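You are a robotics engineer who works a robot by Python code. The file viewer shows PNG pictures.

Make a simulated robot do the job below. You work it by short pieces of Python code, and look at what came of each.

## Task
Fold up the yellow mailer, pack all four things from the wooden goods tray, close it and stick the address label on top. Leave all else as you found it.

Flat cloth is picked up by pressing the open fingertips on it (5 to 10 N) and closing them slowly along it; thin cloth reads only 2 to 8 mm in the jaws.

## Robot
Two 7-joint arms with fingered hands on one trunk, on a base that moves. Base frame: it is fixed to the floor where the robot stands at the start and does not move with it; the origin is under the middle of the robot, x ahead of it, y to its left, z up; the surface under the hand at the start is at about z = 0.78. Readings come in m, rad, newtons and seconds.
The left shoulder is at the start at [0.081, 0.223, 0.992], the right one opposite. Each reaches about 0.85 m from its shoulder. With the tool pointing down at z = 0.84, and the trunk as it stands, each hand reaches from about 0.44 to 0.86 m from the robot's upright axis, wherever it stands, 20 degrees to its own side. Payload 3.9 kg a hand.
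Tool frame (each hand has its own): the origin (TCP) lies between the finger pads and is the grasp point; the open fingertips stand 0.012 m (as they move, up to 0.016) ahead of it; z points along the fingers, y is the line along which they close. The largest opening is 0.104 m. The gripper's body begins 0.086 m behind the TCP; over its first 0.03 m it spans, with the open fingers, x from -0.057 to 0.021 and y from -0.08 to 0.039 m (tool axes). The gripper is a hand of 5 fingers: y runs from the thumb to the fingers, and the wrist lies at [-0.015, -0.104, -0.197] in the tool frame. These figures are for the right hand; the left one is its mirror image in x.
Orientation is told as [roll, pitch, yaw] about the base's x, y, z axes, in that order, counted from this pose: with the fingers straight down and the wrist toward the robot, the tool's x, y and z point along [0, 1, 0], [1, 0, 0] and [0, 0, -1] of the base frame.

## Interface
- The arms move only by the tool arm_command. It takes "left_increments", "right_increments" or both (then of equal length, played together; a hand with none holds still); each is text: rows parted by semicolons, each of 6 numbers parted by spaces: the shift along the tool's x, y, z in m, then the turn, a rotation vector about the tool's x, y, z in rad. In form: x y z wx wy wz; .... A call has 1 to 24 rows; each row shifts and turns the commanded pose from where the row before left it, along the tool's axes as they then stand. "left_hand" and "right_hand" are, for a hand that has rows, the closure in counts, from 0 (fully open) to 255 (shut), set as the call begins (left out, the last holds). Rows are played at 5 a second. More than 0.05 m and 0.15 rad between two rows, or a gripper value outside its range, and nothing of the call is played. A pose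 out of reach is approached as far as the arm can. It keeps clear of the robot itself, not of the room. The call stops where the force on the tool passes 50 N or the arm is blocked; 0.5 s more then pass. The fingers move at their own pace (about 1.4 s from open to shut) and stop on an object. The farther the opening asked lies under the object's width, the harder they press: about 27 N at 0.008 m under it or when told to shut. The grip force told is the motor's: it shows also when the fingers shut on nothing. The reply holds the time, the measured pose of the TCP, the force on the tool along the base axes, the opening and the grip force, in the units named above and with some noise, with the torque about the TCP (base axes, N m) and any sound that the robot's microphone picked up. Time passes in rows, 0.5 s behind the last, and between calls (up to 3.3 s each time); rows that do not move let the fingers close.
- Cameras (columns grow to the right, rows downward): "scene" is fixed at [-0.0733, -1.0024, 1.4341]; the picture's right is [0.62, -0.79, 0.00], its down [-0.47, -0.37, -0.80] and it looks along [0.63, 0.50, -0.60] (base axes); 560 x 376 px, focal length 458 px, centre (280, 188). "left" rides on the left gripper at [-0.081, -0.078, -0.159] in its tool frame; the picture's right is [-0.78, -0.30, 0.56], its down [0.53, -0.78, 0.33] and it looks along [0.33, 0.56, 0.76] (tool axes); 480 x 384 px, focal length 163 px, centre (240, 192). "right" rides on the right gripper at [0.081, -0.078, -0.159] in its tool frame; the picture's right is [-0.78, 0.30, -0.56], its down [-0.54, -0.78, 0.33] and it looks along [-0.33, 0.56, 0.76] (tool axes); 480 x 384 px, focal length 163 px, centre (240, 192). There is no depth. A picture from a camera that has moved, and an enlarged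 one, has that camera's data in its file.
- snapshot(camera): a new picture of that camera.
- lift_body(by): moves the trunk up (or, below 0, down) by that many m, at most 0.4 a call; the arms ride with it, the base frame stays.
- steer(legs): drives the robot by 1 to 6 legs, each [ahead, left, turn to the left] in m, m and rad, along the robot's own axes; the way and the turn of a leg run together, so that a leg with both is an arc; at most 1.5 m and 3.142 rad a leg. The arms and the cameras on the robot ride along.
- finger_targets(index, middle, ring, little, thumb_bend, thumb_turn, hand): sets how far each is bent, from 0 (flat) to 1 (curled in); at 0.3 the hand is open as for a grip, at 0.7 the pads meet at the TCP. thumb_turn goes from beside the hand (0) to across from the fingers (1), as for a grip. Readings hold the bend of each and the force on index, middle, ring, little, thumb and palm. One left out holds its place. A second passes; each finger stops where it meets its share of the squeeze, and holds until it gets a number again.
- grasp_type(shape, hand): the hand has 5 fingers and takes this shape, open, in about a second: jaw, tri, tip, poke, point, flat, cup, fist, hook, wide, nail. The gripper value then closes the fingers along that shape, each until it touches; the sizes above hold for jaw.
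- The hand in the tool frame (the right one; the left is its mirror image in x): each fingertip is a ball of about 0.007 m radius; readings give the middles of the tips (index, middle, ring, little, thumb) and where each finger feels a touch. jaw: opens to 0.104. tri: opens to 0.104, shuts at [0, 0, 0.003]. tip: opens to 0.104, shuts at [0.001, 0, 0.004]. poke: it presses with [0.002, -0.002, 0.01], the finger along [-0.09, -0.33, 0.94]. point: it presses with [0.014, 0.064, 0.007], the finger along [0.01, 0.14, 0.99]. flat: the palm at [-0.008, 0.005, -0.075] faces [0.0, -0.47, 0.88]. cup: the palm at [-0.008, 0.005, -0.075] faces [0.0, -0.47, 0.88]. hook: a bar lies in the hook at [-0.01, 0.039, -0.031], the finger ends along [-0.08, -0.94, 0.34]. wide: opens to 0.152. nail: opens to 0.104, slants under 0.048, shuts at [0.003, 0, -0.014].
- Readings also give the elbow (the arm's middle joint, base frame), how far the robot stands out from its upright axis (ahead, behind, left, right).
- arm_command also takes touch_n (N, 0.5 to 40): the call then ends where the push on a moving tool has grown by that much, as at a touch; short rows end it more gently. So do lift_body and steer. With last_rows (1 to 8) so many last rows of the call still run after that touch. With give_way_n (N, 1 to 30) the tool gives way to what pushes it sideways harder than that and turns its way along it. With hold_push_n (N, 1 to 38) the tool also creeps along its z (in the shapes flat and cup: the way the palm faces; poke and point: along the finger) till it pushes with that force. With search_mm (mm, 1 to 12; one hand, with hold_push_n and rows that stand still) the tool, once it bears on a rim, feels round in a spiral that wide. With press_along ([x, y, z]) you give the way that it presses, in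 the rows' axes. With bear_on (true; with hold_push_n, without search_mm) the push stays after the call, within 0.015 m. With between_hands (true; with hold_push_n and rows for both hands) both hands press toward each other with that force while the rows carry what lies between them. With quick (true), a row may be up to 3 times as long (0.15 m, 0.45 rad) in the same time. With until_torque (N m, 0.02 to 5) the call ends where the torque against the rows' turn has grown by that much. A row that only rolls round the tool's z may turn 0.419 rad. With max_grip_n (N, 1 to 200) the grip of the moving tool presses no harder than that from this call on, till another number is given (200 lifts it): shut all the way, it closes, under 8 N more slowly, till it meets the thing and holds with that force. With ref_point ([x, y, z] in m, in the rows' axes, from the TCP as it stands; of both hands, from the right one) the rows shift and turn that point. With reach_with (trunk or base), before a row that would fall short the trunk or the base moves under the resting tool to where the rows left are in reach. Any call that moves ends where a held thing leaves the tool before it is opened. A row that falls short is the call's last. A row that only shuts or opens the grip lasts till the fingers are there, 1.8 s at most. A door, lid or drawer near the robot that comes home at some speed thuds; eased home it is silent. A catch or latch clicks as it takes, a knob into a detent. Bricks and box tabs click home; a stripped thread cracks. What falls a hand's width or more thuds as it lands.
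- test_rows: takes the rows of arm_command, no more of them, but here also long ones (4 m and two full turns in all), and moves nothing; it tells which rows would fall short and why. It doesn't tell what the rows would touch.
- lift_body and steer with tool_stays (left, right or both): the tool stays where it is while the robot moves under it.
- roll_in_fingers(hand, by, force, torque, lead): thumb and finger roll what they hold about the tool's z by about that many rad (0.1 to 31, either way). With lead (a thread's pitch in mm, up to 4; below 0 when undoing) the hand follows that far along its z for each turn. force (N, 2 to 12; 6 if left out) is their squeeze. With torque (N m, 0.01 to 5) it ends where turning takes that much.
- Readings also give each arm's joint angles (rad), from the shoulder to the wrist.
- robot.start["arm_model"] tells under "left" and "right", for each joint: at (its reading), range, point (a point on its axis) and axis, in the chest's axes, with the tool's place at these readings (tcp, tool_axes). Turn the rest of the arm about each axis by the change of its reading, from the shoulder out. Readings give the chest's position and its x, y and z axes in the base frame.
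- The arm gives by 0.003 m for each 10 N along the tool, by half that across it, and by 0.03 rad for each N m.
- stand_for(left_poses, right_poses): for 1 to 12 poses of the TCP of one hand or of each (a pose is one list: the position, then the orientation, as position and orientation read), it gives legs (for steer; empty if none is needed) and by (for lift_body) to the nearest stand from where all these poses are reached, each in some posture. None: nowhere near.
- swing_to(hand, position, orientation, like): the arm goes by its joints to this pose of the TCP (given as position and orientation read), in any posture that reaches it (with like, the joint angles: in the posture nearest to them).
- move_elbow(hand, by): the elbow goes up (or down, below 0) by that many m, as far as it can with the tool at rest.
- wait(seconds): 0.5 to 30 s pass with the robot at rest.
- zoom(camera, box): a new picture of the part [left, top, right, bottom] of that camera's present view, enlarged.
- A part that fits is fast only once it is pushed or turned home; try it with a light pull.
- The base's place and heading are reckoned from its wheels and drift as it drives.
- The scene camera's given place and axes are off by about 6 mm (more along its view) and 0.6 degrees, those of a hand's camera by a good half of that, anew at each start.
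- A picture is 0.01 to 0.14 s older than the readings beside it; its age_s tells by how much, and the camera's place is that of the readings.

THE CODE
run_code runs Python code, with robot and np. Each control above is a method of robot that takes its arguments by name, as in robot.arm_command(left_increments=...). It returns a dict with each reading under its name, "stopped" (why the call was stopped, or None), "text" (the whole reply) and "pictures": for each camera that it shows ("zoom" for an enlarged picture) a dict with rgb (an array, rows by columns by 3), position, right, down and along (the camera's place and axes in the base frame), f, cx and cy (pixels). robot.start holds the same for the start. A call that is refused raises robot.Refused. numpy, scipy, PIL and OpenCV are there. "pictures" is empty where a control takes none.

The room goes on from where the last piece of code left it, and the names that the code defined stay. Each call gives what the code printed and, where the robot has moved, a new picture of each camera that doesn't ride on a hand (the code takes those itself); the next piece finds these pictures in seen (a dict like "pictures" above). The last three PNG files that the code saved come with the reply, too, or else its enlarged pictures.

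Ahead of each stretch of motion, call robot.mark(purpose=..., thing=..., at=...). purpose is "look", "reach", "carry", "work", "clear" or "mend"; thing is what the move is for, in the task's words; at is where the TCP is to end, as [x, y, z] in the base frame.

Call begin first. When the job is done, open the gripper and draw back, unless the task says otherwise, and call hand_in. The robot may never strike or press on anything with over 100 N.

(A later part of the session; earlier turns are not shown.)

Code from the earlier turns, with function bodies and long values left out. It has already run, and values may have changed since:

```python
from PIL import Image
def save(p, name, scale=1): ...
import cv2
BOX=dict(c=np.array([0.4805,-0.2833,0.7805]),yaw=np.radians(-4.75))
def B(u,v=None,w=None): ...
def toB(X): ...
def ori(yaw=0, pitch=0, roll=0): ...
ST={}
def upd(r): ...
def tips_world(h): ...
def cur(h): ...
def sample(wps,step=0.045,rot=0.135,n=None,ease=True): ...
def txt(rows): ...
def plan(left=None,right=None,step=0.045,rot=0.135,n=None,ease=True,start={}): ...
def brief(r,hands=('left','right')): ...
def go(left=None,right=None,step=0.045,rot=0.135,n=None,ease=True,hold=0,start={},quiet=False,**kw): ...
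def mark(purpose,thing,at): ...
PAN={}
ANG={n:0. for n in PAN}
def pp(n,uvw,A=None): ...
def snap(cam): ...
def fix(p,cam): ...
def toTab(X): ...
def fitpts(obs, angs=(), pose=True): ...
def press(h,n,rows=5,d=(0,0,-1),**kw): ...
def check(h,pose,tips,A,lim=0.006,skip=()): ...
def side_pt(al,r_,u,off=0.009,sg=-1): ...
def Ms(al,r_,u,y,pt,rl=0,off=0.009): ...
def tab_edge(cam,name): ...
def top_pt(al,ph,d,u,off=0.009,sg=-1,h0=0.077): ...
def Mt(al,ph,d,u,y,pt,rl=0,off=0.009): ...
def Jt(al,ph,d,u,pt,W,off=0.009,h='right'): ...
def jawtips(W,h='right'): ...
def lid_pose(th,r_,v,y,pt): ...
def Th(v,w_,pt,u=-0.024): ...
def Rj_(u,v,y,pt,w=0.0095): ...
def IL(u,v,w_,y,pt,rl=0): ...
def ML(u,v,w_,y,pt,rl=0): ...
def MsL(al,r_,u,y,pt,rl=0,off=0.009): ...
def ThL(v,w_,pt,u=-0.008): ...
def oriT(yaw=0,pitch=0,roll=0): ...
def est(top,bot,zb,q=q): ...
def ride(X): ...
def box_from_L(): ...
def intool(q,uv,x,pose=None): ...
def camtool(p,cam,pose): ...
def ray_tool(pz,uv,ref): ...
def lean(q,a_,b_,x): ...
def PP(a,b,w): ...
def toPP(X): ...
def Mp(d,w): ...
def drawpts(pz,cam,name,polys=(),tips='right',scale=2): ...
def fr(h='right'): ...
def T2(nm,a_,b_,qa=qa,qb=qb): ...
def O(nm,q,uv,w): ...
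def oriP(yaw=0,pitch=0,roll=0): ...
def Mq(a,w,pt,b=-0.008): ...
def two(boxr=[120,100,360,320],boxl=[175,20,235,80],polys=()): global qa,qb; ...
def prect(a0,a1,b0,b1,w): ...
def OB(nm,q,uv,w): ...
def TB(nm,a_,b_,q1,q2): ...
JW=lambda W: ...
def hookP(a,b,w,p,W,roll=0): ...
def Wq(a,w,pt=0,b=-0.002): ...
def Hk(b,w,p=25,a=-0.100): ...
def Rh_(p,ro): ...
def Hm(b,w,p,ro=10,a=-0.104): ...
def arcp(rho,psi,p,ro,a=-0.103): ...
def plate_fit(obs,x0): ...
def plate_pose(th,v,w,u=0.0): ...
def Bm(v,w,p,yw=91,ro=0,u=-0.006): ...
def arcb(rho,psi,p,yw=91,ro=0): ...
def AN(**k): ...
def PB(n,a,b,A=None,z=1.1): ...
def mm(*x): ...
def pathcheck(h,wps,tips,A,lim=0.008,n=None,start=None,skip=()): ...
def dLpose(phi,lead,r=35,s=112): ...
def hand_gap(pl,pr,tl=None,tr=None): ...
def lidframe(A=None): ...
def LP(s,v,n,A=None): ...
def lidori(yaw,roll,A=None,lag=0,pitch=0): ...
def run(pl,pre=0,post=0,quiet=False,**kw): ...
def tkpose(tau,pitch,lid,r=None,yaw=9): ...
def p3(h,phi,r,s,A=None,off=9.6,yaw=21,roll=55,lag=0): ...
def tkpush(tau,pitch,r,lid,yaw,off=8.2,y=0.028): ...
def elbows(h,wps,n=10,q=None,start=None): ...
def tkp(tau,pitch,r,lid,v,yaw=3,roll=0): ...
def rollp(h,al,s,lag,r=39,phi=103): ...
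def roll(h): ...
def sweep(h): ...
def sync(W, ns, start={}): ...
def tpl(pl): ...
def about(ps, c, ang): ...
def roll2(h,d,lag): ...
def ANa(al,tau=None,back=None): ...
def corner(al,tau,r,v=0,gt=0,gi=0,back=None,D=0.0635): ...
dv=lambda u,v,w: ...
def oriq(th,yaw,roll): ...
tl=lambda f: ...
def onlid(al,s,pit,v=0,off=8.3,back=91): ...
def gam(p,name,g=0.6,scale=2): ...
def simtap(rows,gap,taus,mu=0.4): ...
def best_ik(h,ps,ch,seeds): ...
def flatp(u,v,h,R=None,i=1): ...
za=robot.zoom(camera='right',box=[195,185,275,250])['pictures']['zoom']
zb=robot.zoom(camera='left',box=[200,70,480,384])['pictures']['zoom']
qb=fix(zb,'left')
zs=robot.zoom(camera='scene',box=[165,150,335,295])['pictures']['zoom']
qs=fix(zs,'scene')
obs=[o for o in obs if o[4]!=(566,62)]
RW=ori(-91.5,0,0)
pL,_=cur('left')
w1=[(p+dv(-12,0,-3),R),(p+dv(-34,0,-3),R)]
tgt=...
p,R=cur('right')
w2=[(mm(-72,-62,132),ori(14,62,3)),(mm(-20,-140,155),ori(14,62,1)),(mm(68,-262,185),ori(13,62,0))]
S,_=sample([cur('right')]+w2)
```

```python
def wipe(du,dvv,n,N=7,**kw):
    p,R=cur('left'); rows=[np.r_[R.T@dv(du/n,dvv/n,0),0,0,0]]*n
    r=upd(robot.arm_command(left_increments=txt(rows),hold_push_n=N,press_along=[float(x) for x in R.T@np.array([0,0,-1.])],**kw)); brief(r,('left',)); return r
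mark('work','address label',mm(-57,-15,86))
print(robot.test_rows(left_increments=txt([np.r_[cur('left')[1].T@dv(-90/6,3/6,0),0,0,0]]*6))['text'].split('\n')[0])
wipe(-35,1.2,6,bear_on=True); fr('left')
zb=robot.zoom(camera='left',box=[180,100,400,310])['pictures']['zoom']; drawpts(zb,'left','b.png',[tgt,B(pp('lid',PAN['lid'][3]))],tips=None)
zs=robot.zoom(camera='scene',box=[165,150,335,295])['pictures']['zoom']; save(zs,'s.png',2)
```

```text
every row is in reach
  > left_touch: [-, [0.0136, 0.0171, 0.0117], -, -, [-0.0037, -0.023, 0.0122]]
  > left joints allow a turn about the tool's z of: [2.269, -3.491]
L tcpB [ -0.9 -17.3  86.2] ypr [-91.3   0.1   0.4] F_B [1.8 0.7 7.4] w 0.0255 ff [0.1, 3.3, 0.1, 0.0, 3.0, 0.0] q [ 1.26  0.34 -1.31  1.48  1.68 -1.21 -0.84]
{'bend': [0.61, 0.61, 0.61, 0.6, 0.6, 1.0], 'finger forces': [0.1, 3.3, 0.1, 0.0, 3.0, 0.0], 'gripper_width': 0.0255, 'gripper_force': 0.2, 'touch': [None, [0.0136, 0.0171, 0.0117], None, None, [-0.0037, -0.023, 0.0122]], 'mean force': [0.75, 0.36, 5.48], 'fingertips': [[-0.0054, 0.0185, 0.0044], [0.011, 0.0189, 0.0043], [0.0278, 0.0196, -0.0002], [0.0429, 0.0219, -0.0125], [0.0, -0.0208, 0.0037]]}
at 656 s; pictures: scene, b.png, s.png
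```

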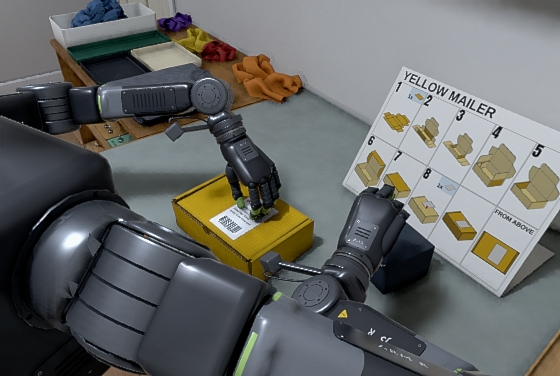

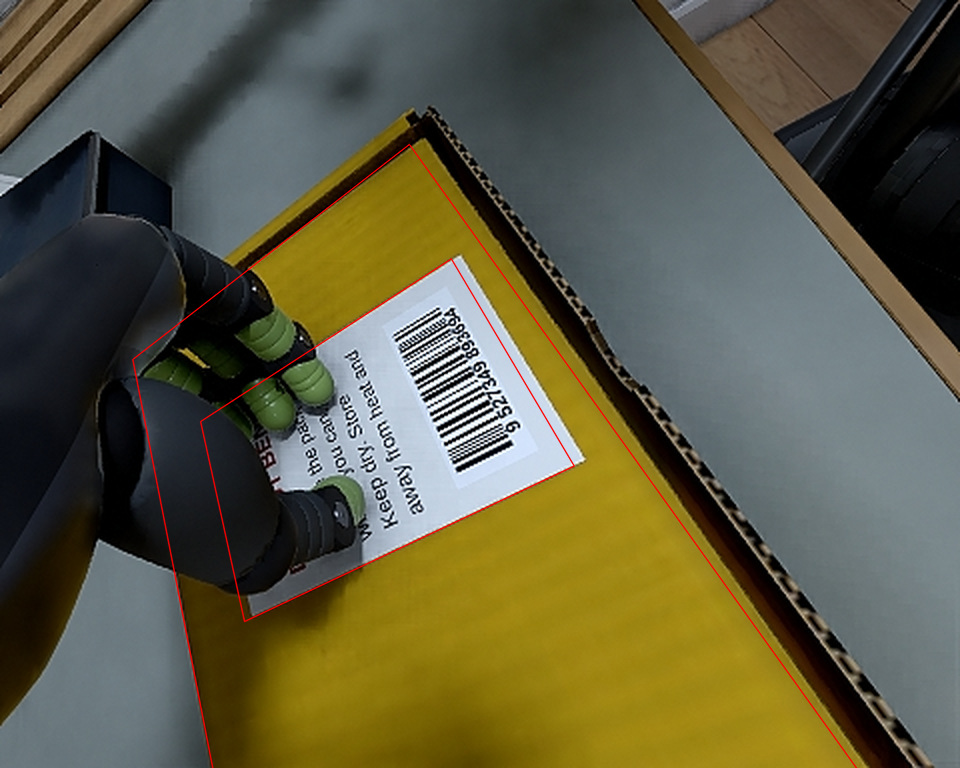

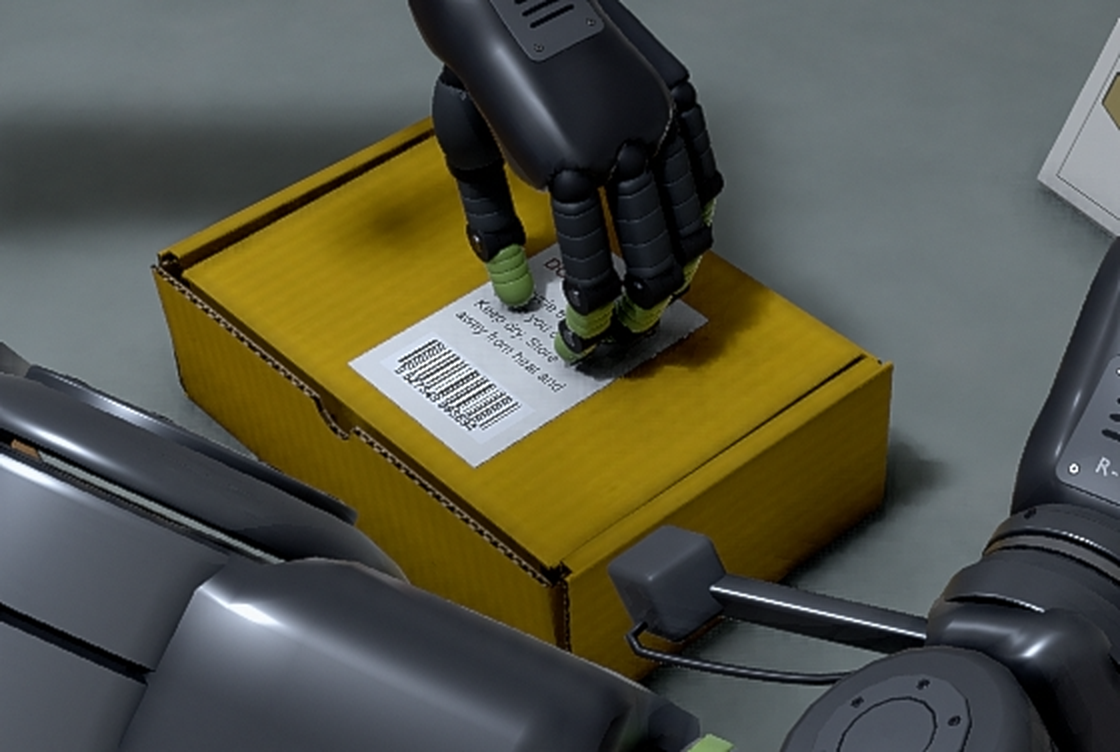

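```python
wipe(-59,2.2,10,N=8,bear_on=True); fr('left')
mark('work','address label',mm(38,-19,86))
wipe(0,0,3,N=8,bear_on=True,left_hand=238)
wipe(97,-3.6,15,N=9); fr('left'); print(np.round(toB(tips_world('left'))*1000,1))
```

```text
> left_touch: [-, [0.0118, 0.017, 0.0117], -, -, [-0.0035, -0.0237, 0.0129]]
  > left joints allow a turn about the tool's z of: [2.618, -3.142]
L tcpB [-60.  -15.4  85.5] ypr [-91.4   0.    0.3] F_B [2.  0.5 7.4] w 0.0262 ff [0.0, 3.2, 0.0, 0.0, 3.8, 0.0] q [ 1.22  0.46 -1.32  1.75  1.61 -1.17 -0.69]
{'bend': [0.61, 0.6, 0.61, 0.6, 0.6, 1.0], 'finger forces': [0.0, 3.2, 0.0, 0.0, 3.8, 0.0], 'gripper_width': 0.0262, 'gripper_force': 0.0, 'touch': [None, [0.0118, 0.017, 0.0117], None, None, [-0.0035, -0.0237, 0.0129]], 'mean force': [0.75, 0.36, 5.48], 'fingertips': [[-0.0054, 0.0185, 0.0044], [0.0106, 0.0202, 0.0035], [0.0278, 0.0196, -0.0002], [0.0429, 0.0219, -0.0125], [0.0007, -0.0208, 0.003]]}
  > left_mean force: [0.48, 1.96, 7.95]
  > right_mean force: [-0.2, 0.36, -0.26]
  > left joints allow a turn about the tool's z of: [2.618, -3.142]
L tcpB [-59.8 -15.1  83.6] ypr [-91.2  -0.2  -0.2] F_B [0.4 1.5 4.5] w 0.0083 ff [0.1, 0.1, 0.1, 0.1, 0.0, 0.0] q [ 1.22  0.46 -1.32  1.75  1.62 -1.17 -0.69]
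  > left_touch: [-, [0.0106, 0.0082, 0.0116], -, -, [-0.003, -0.0141, 0.012]]
  > left joints allow a turn about the tool's z of: [1.222, -3.84]
L tcpB [ 35.7 -19.2  87. ] ypr [-91.4   0.1  -0.2] F_B [-2.5  0.1  8.9] w 0.0086 ff [0.1, 3.7, 0.0, 0.0, 5.2, 0.0] q [ 1.27  0.24 -1.27  1.28  1.7  -1.26 -0.95]
{'bend': [0.68, 0.68, 0.67, 0.67, 0.67, 1.0], 'finger forces': [0.1, 3.7, 0.0, 0.0, 5.2, 0.0], 'gripper_width': 0.0086, 'gripper_force': 0.1, 'touch': [None, [0.0106, 0.0082, 0.0116], None, None, [-0.003, -0.0141, 0.012]], 'mean force': [0.48, 1.96, 7.95], 'fingertips': [[-0.0063, 0.0111, 0.0021], [0.0114, 0.0108, 0.0043], [0.0283, 0.011, 0.0003], [0.0434, 0.0141, -0.0115], [-0.0002, -0.0109, 0.0022]]}
[[ 29.1 -30.2  84.9]
 [ 46.8 -30.3  82.7]
 [ 63.7 -30.9  86.6]
 [ 78.8 -34.3  98.4]
 [ 35.7  -8.3  84.8]]
at 664 s; pictures: scene
```

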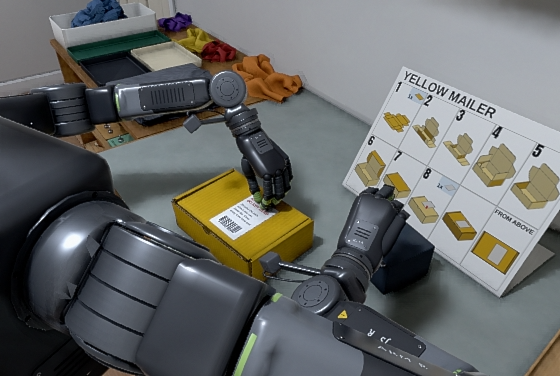

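```python
p,R=cur('left'); wL=[(p+dv(-3,4,35),R),(mm(15,80,185),ori(-82,0,0)),(mm(0,200,225),ori(-72,4,0))]
pR,RR=cur('right'); wR=[(pR+dv(0,-35,30),RR)]
pl=plan(left=wL,right=wR)
if tpl(pl):
    mark('clear','yellow mailer',wL[-1][0])
    run({h:v[:2] for h,v in pl.items()},quiet=True) if False else None
    run(pl,left_hand=0,right_hand=0,max_grip_n=200); fr('left'); fr('right')
    zb=robot.zoom(camera='left',box=[230,70,420,250])['pictures']['zoom']; save(zb,'b.png',2); qb=fix(zb,'left')
    zs=robot.zoom(camera='scene',box=[165,155,325,290])['pictures']['zoom']; save(zs,'s.png',2); qs=fix(zs,'scene')
    save(snap('left'),'l.png',2)
```

```text
every row is in reach
  > left joints allow a turn about the tool's z of: [2.094, -4.014]
  > right joints allow a turn about the tool's z of: [0.873, -2.443]
L tcpB [  3.  202.1 219.1] ypr [-72.    3.9   0.1] F_B [-0.1  0.4  0.4] w 0.0987 ff [0.0, 0.1, 0.0, 0.0, 0.0, 0.1] q [ 1.37  0.79 -1.04  1.51  1.9  -1.42 -0.84]
R tcpB [  65.9 -295.1  218.2] ypr [13.4 62.1  0.3] F_B [ 0.6 -0.8 -0.6] w 0.1036 ff [0.0, 0.0, 0.1, 0.0, 0.1, 0.0] q [ 0.71  1.56 -1.35  2.43 -0.97 -1.16  2.14]
{'bend': [0.3, 0.3, 0.3, 0.31, 0.34, 0.97], 'finger forces': [0.0, 0.1, 0.0, 0.0, 0.0, 0.1], 'gripper_width': 0.0987, 'gripper_force': 0.1, 'touch': [None, [0.0106, 0.0082, 0.0116], None, None, [-0.003, -0.0141, 0.012]], 'mean force': [0.48, 1.96, 7.95], 'fingertips': [[-0.0063, 0.0583, 0.0026], [0.0115, 0.0593, 0.0037], [0.0278, 0.059, -0.0002], [0.0428, 0.0557, -0.019], [0.0002, -0.0581, 0.0019]]}
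{'bend': [0.3, 0.3, 0.95, 0.96, 0.3, 0.97], 'finger forces': [0.0, 0.0, 0.1, 0.0, 0.1, 0.0], 'gripper_width': 0.1036, 'gripper_force': 0.1, 'touch': [None, None, None, None, [-0.0013, -0.0046, 0.0033]], 'mean force': [-0.2, 0.36, -0.26], 'fingertips': [[0.0088, 0.0575, 0.0031], [-0.009, 0.0578, 0.004], [-0.025, -0.007, -0.0558], [-0.0356, -0.0096, -0.0617], [-0.0001, -0.0585, 0.0017]]}
at 666 s; pictures: scene, b.png, s.png, l.png
```

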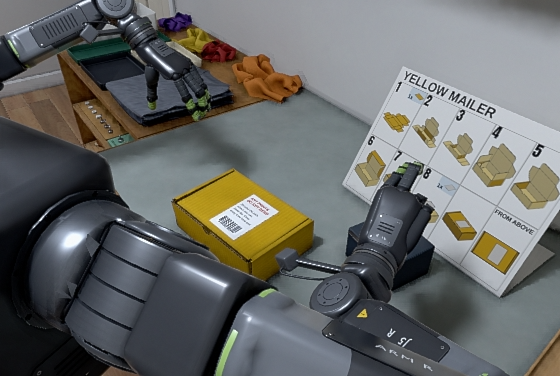

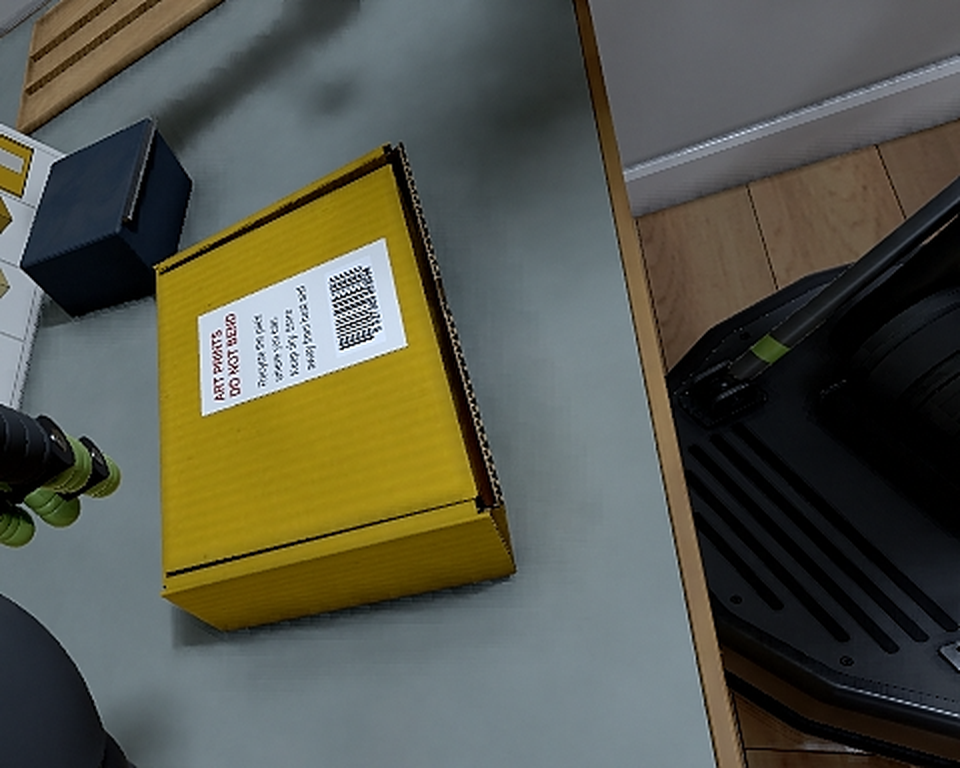

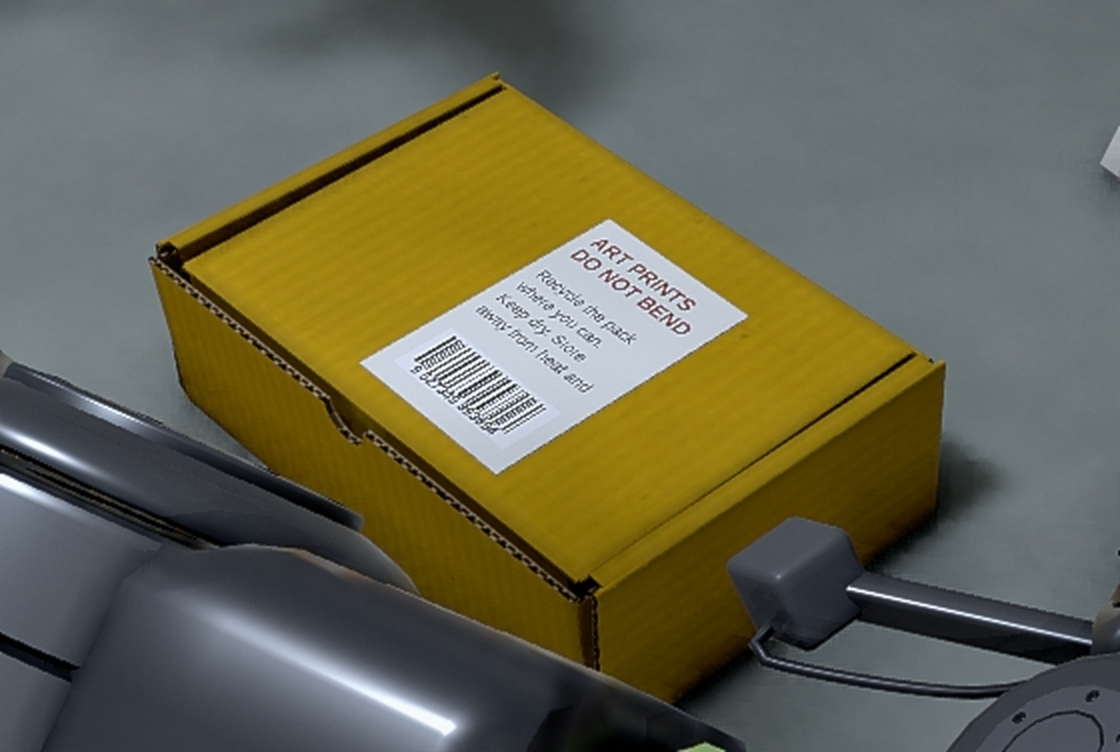

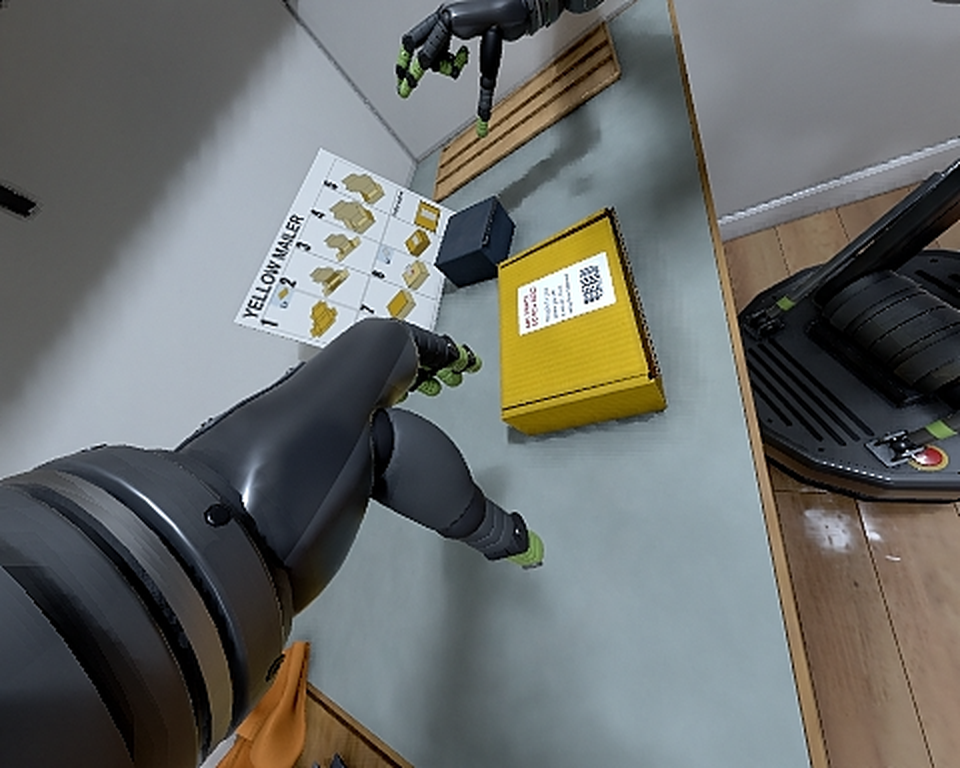

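```python
for nm,a_,b_ in (('label FL',(202,416),(609,219)),('label FR',(198,316),(747,316)),('label NR',(385,239),(497,473)),('label NL',(408,347),(360,362)),('lid FL',(478,497),(183,266)),('wall FL',(477,503),(177,247))): TB(nm,a_,b_,qb,qs)
b0=np.asarray(zb['rgb']).astype(float); s0=np.asarray(zs['rgb']).astype(float)
r=upd(robot.wait(seconds=10)); print([l for l in r['text'].split('\n') if 'sound' in l.lower()])
zb2=robot.zoom(camera='left',box=[230,70,420,250])['pictures']['zoom']; zs2=robot.zoom(camera='scene',box=[165,155,325,290])['pictures']['zoom']
save(zs2,'s.png',2)
def shift(a,b,box):
    x0,y0,x1,y1=box; return np.round(cv2.phaseCorrelate(np.asarray(a,float).mean(2)[y0:y1,x0:x1],np.asarray(b,float).mean(2)[y0:y1,x0:x1])[0],2)
print('lid front shift px',shift(s0,zs2['rgb'],(70,115,150,180)),'label',shift(s0,zs2['rgb'],(175,150,290,245)))
st=np.asarray(robot.start['pictures']['scene']['rgb']); now=np.asarray(snap('scene')['rgb'])
Image.fromarray(np.vstack([st,now]).astype(np.uint8)).resize((1120,1504),Image.LANCZOS).save('c.png')
```

```text
label FL [49.9 17.6 74.1] 0.0014
label FR [ 46.5 -58.3  74.9] 0.0011
label NR [-66.6 -53.6  70.5] 0.0023
label NL [-63.8  22.5  70.2] 0.0022
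lid FL [-75.  112.   68.1] 0.0021
wall FL [-73.9 117.   73.3] 0.0026
[]
lid front shift px [-0.03  0.02] label [0. 0.]
at 676 s; pictures: scene, s.png, c.png
```

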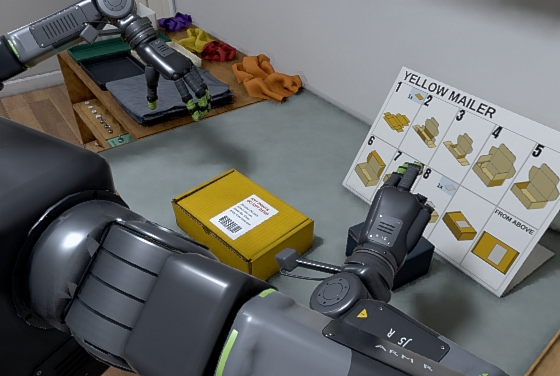

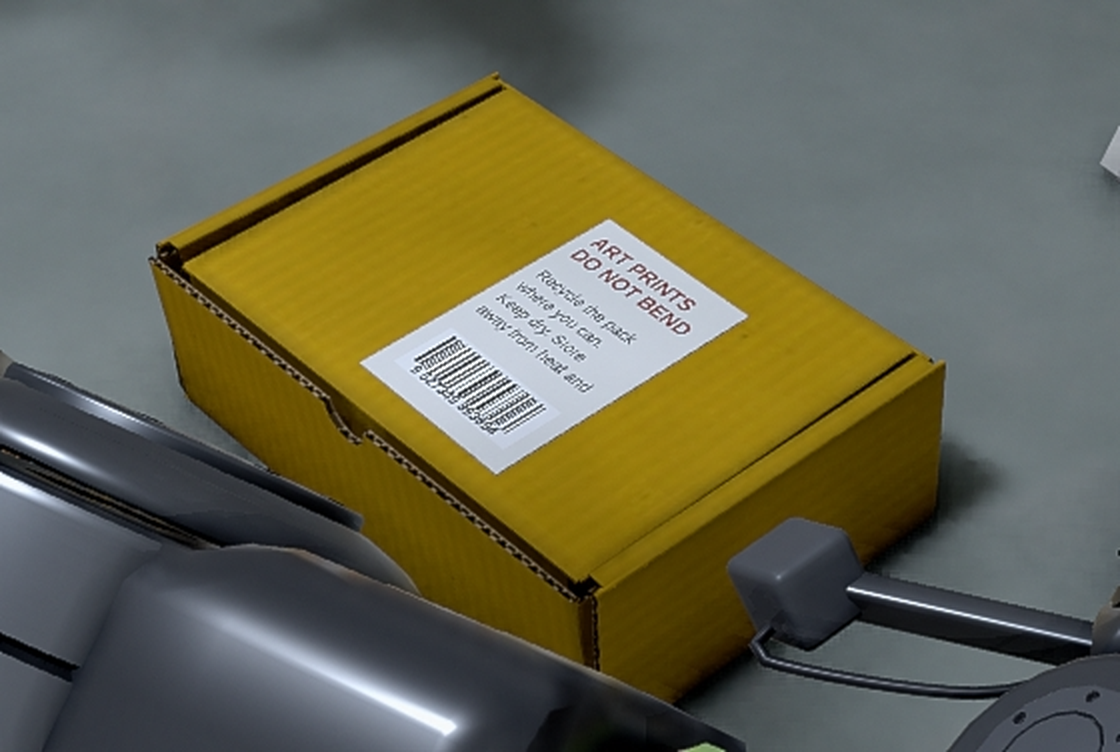

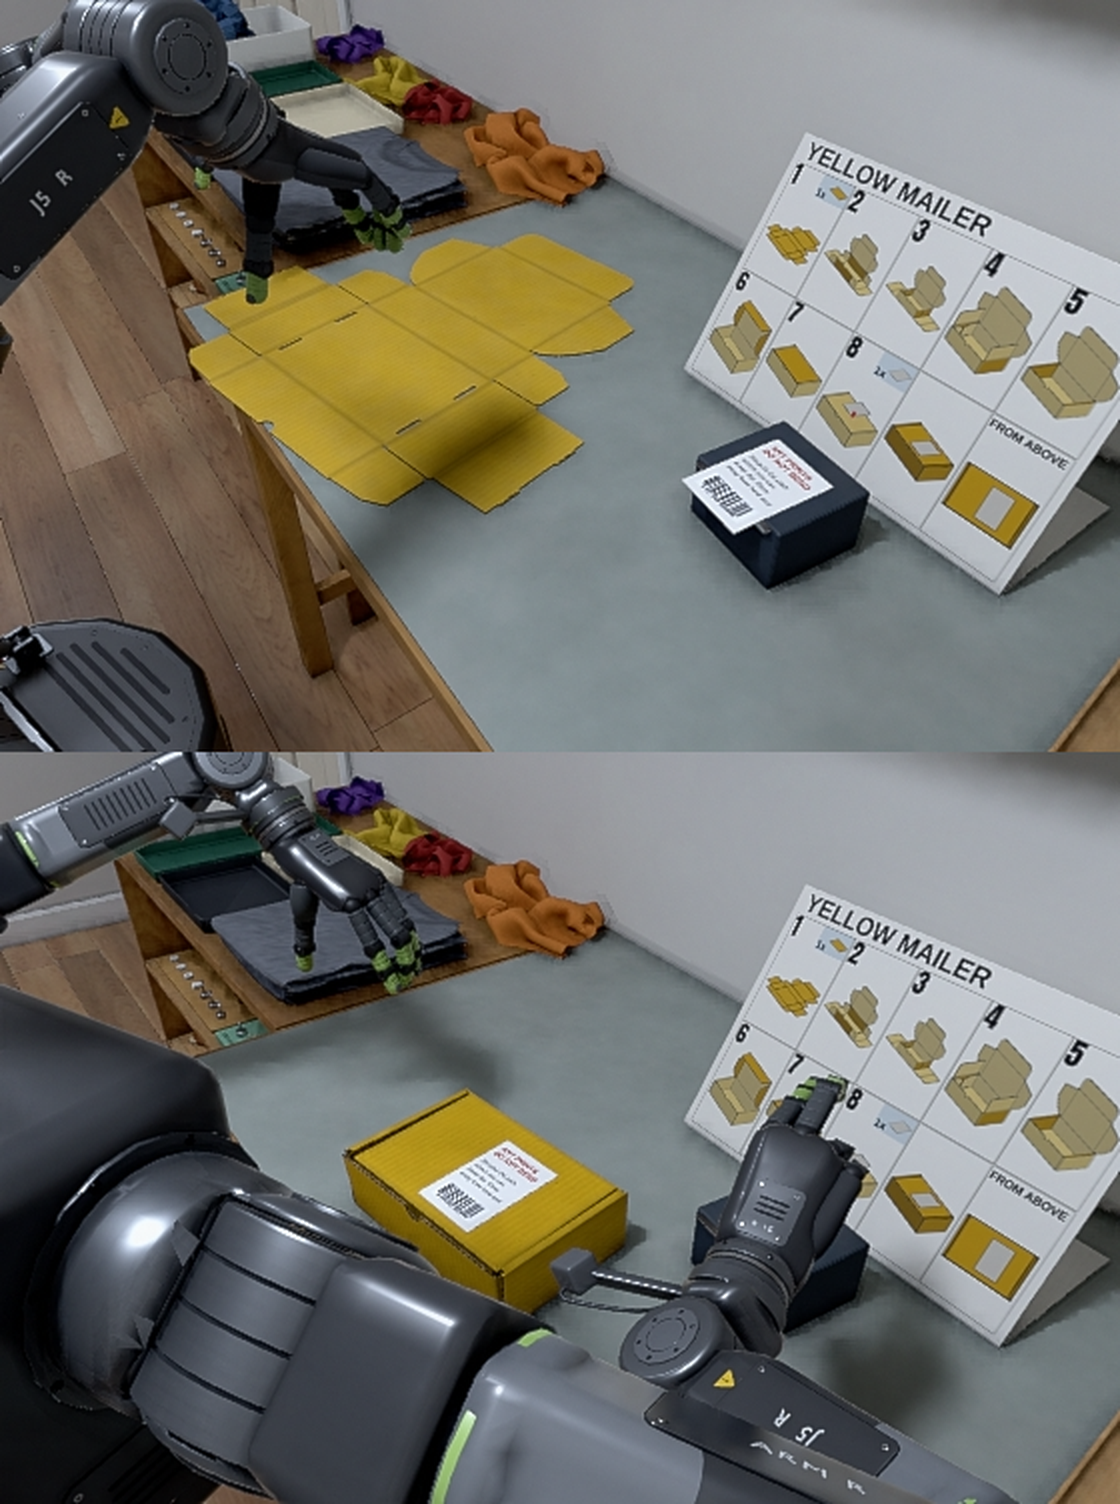

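Request:
hand_in()

```text
Handed in.
```

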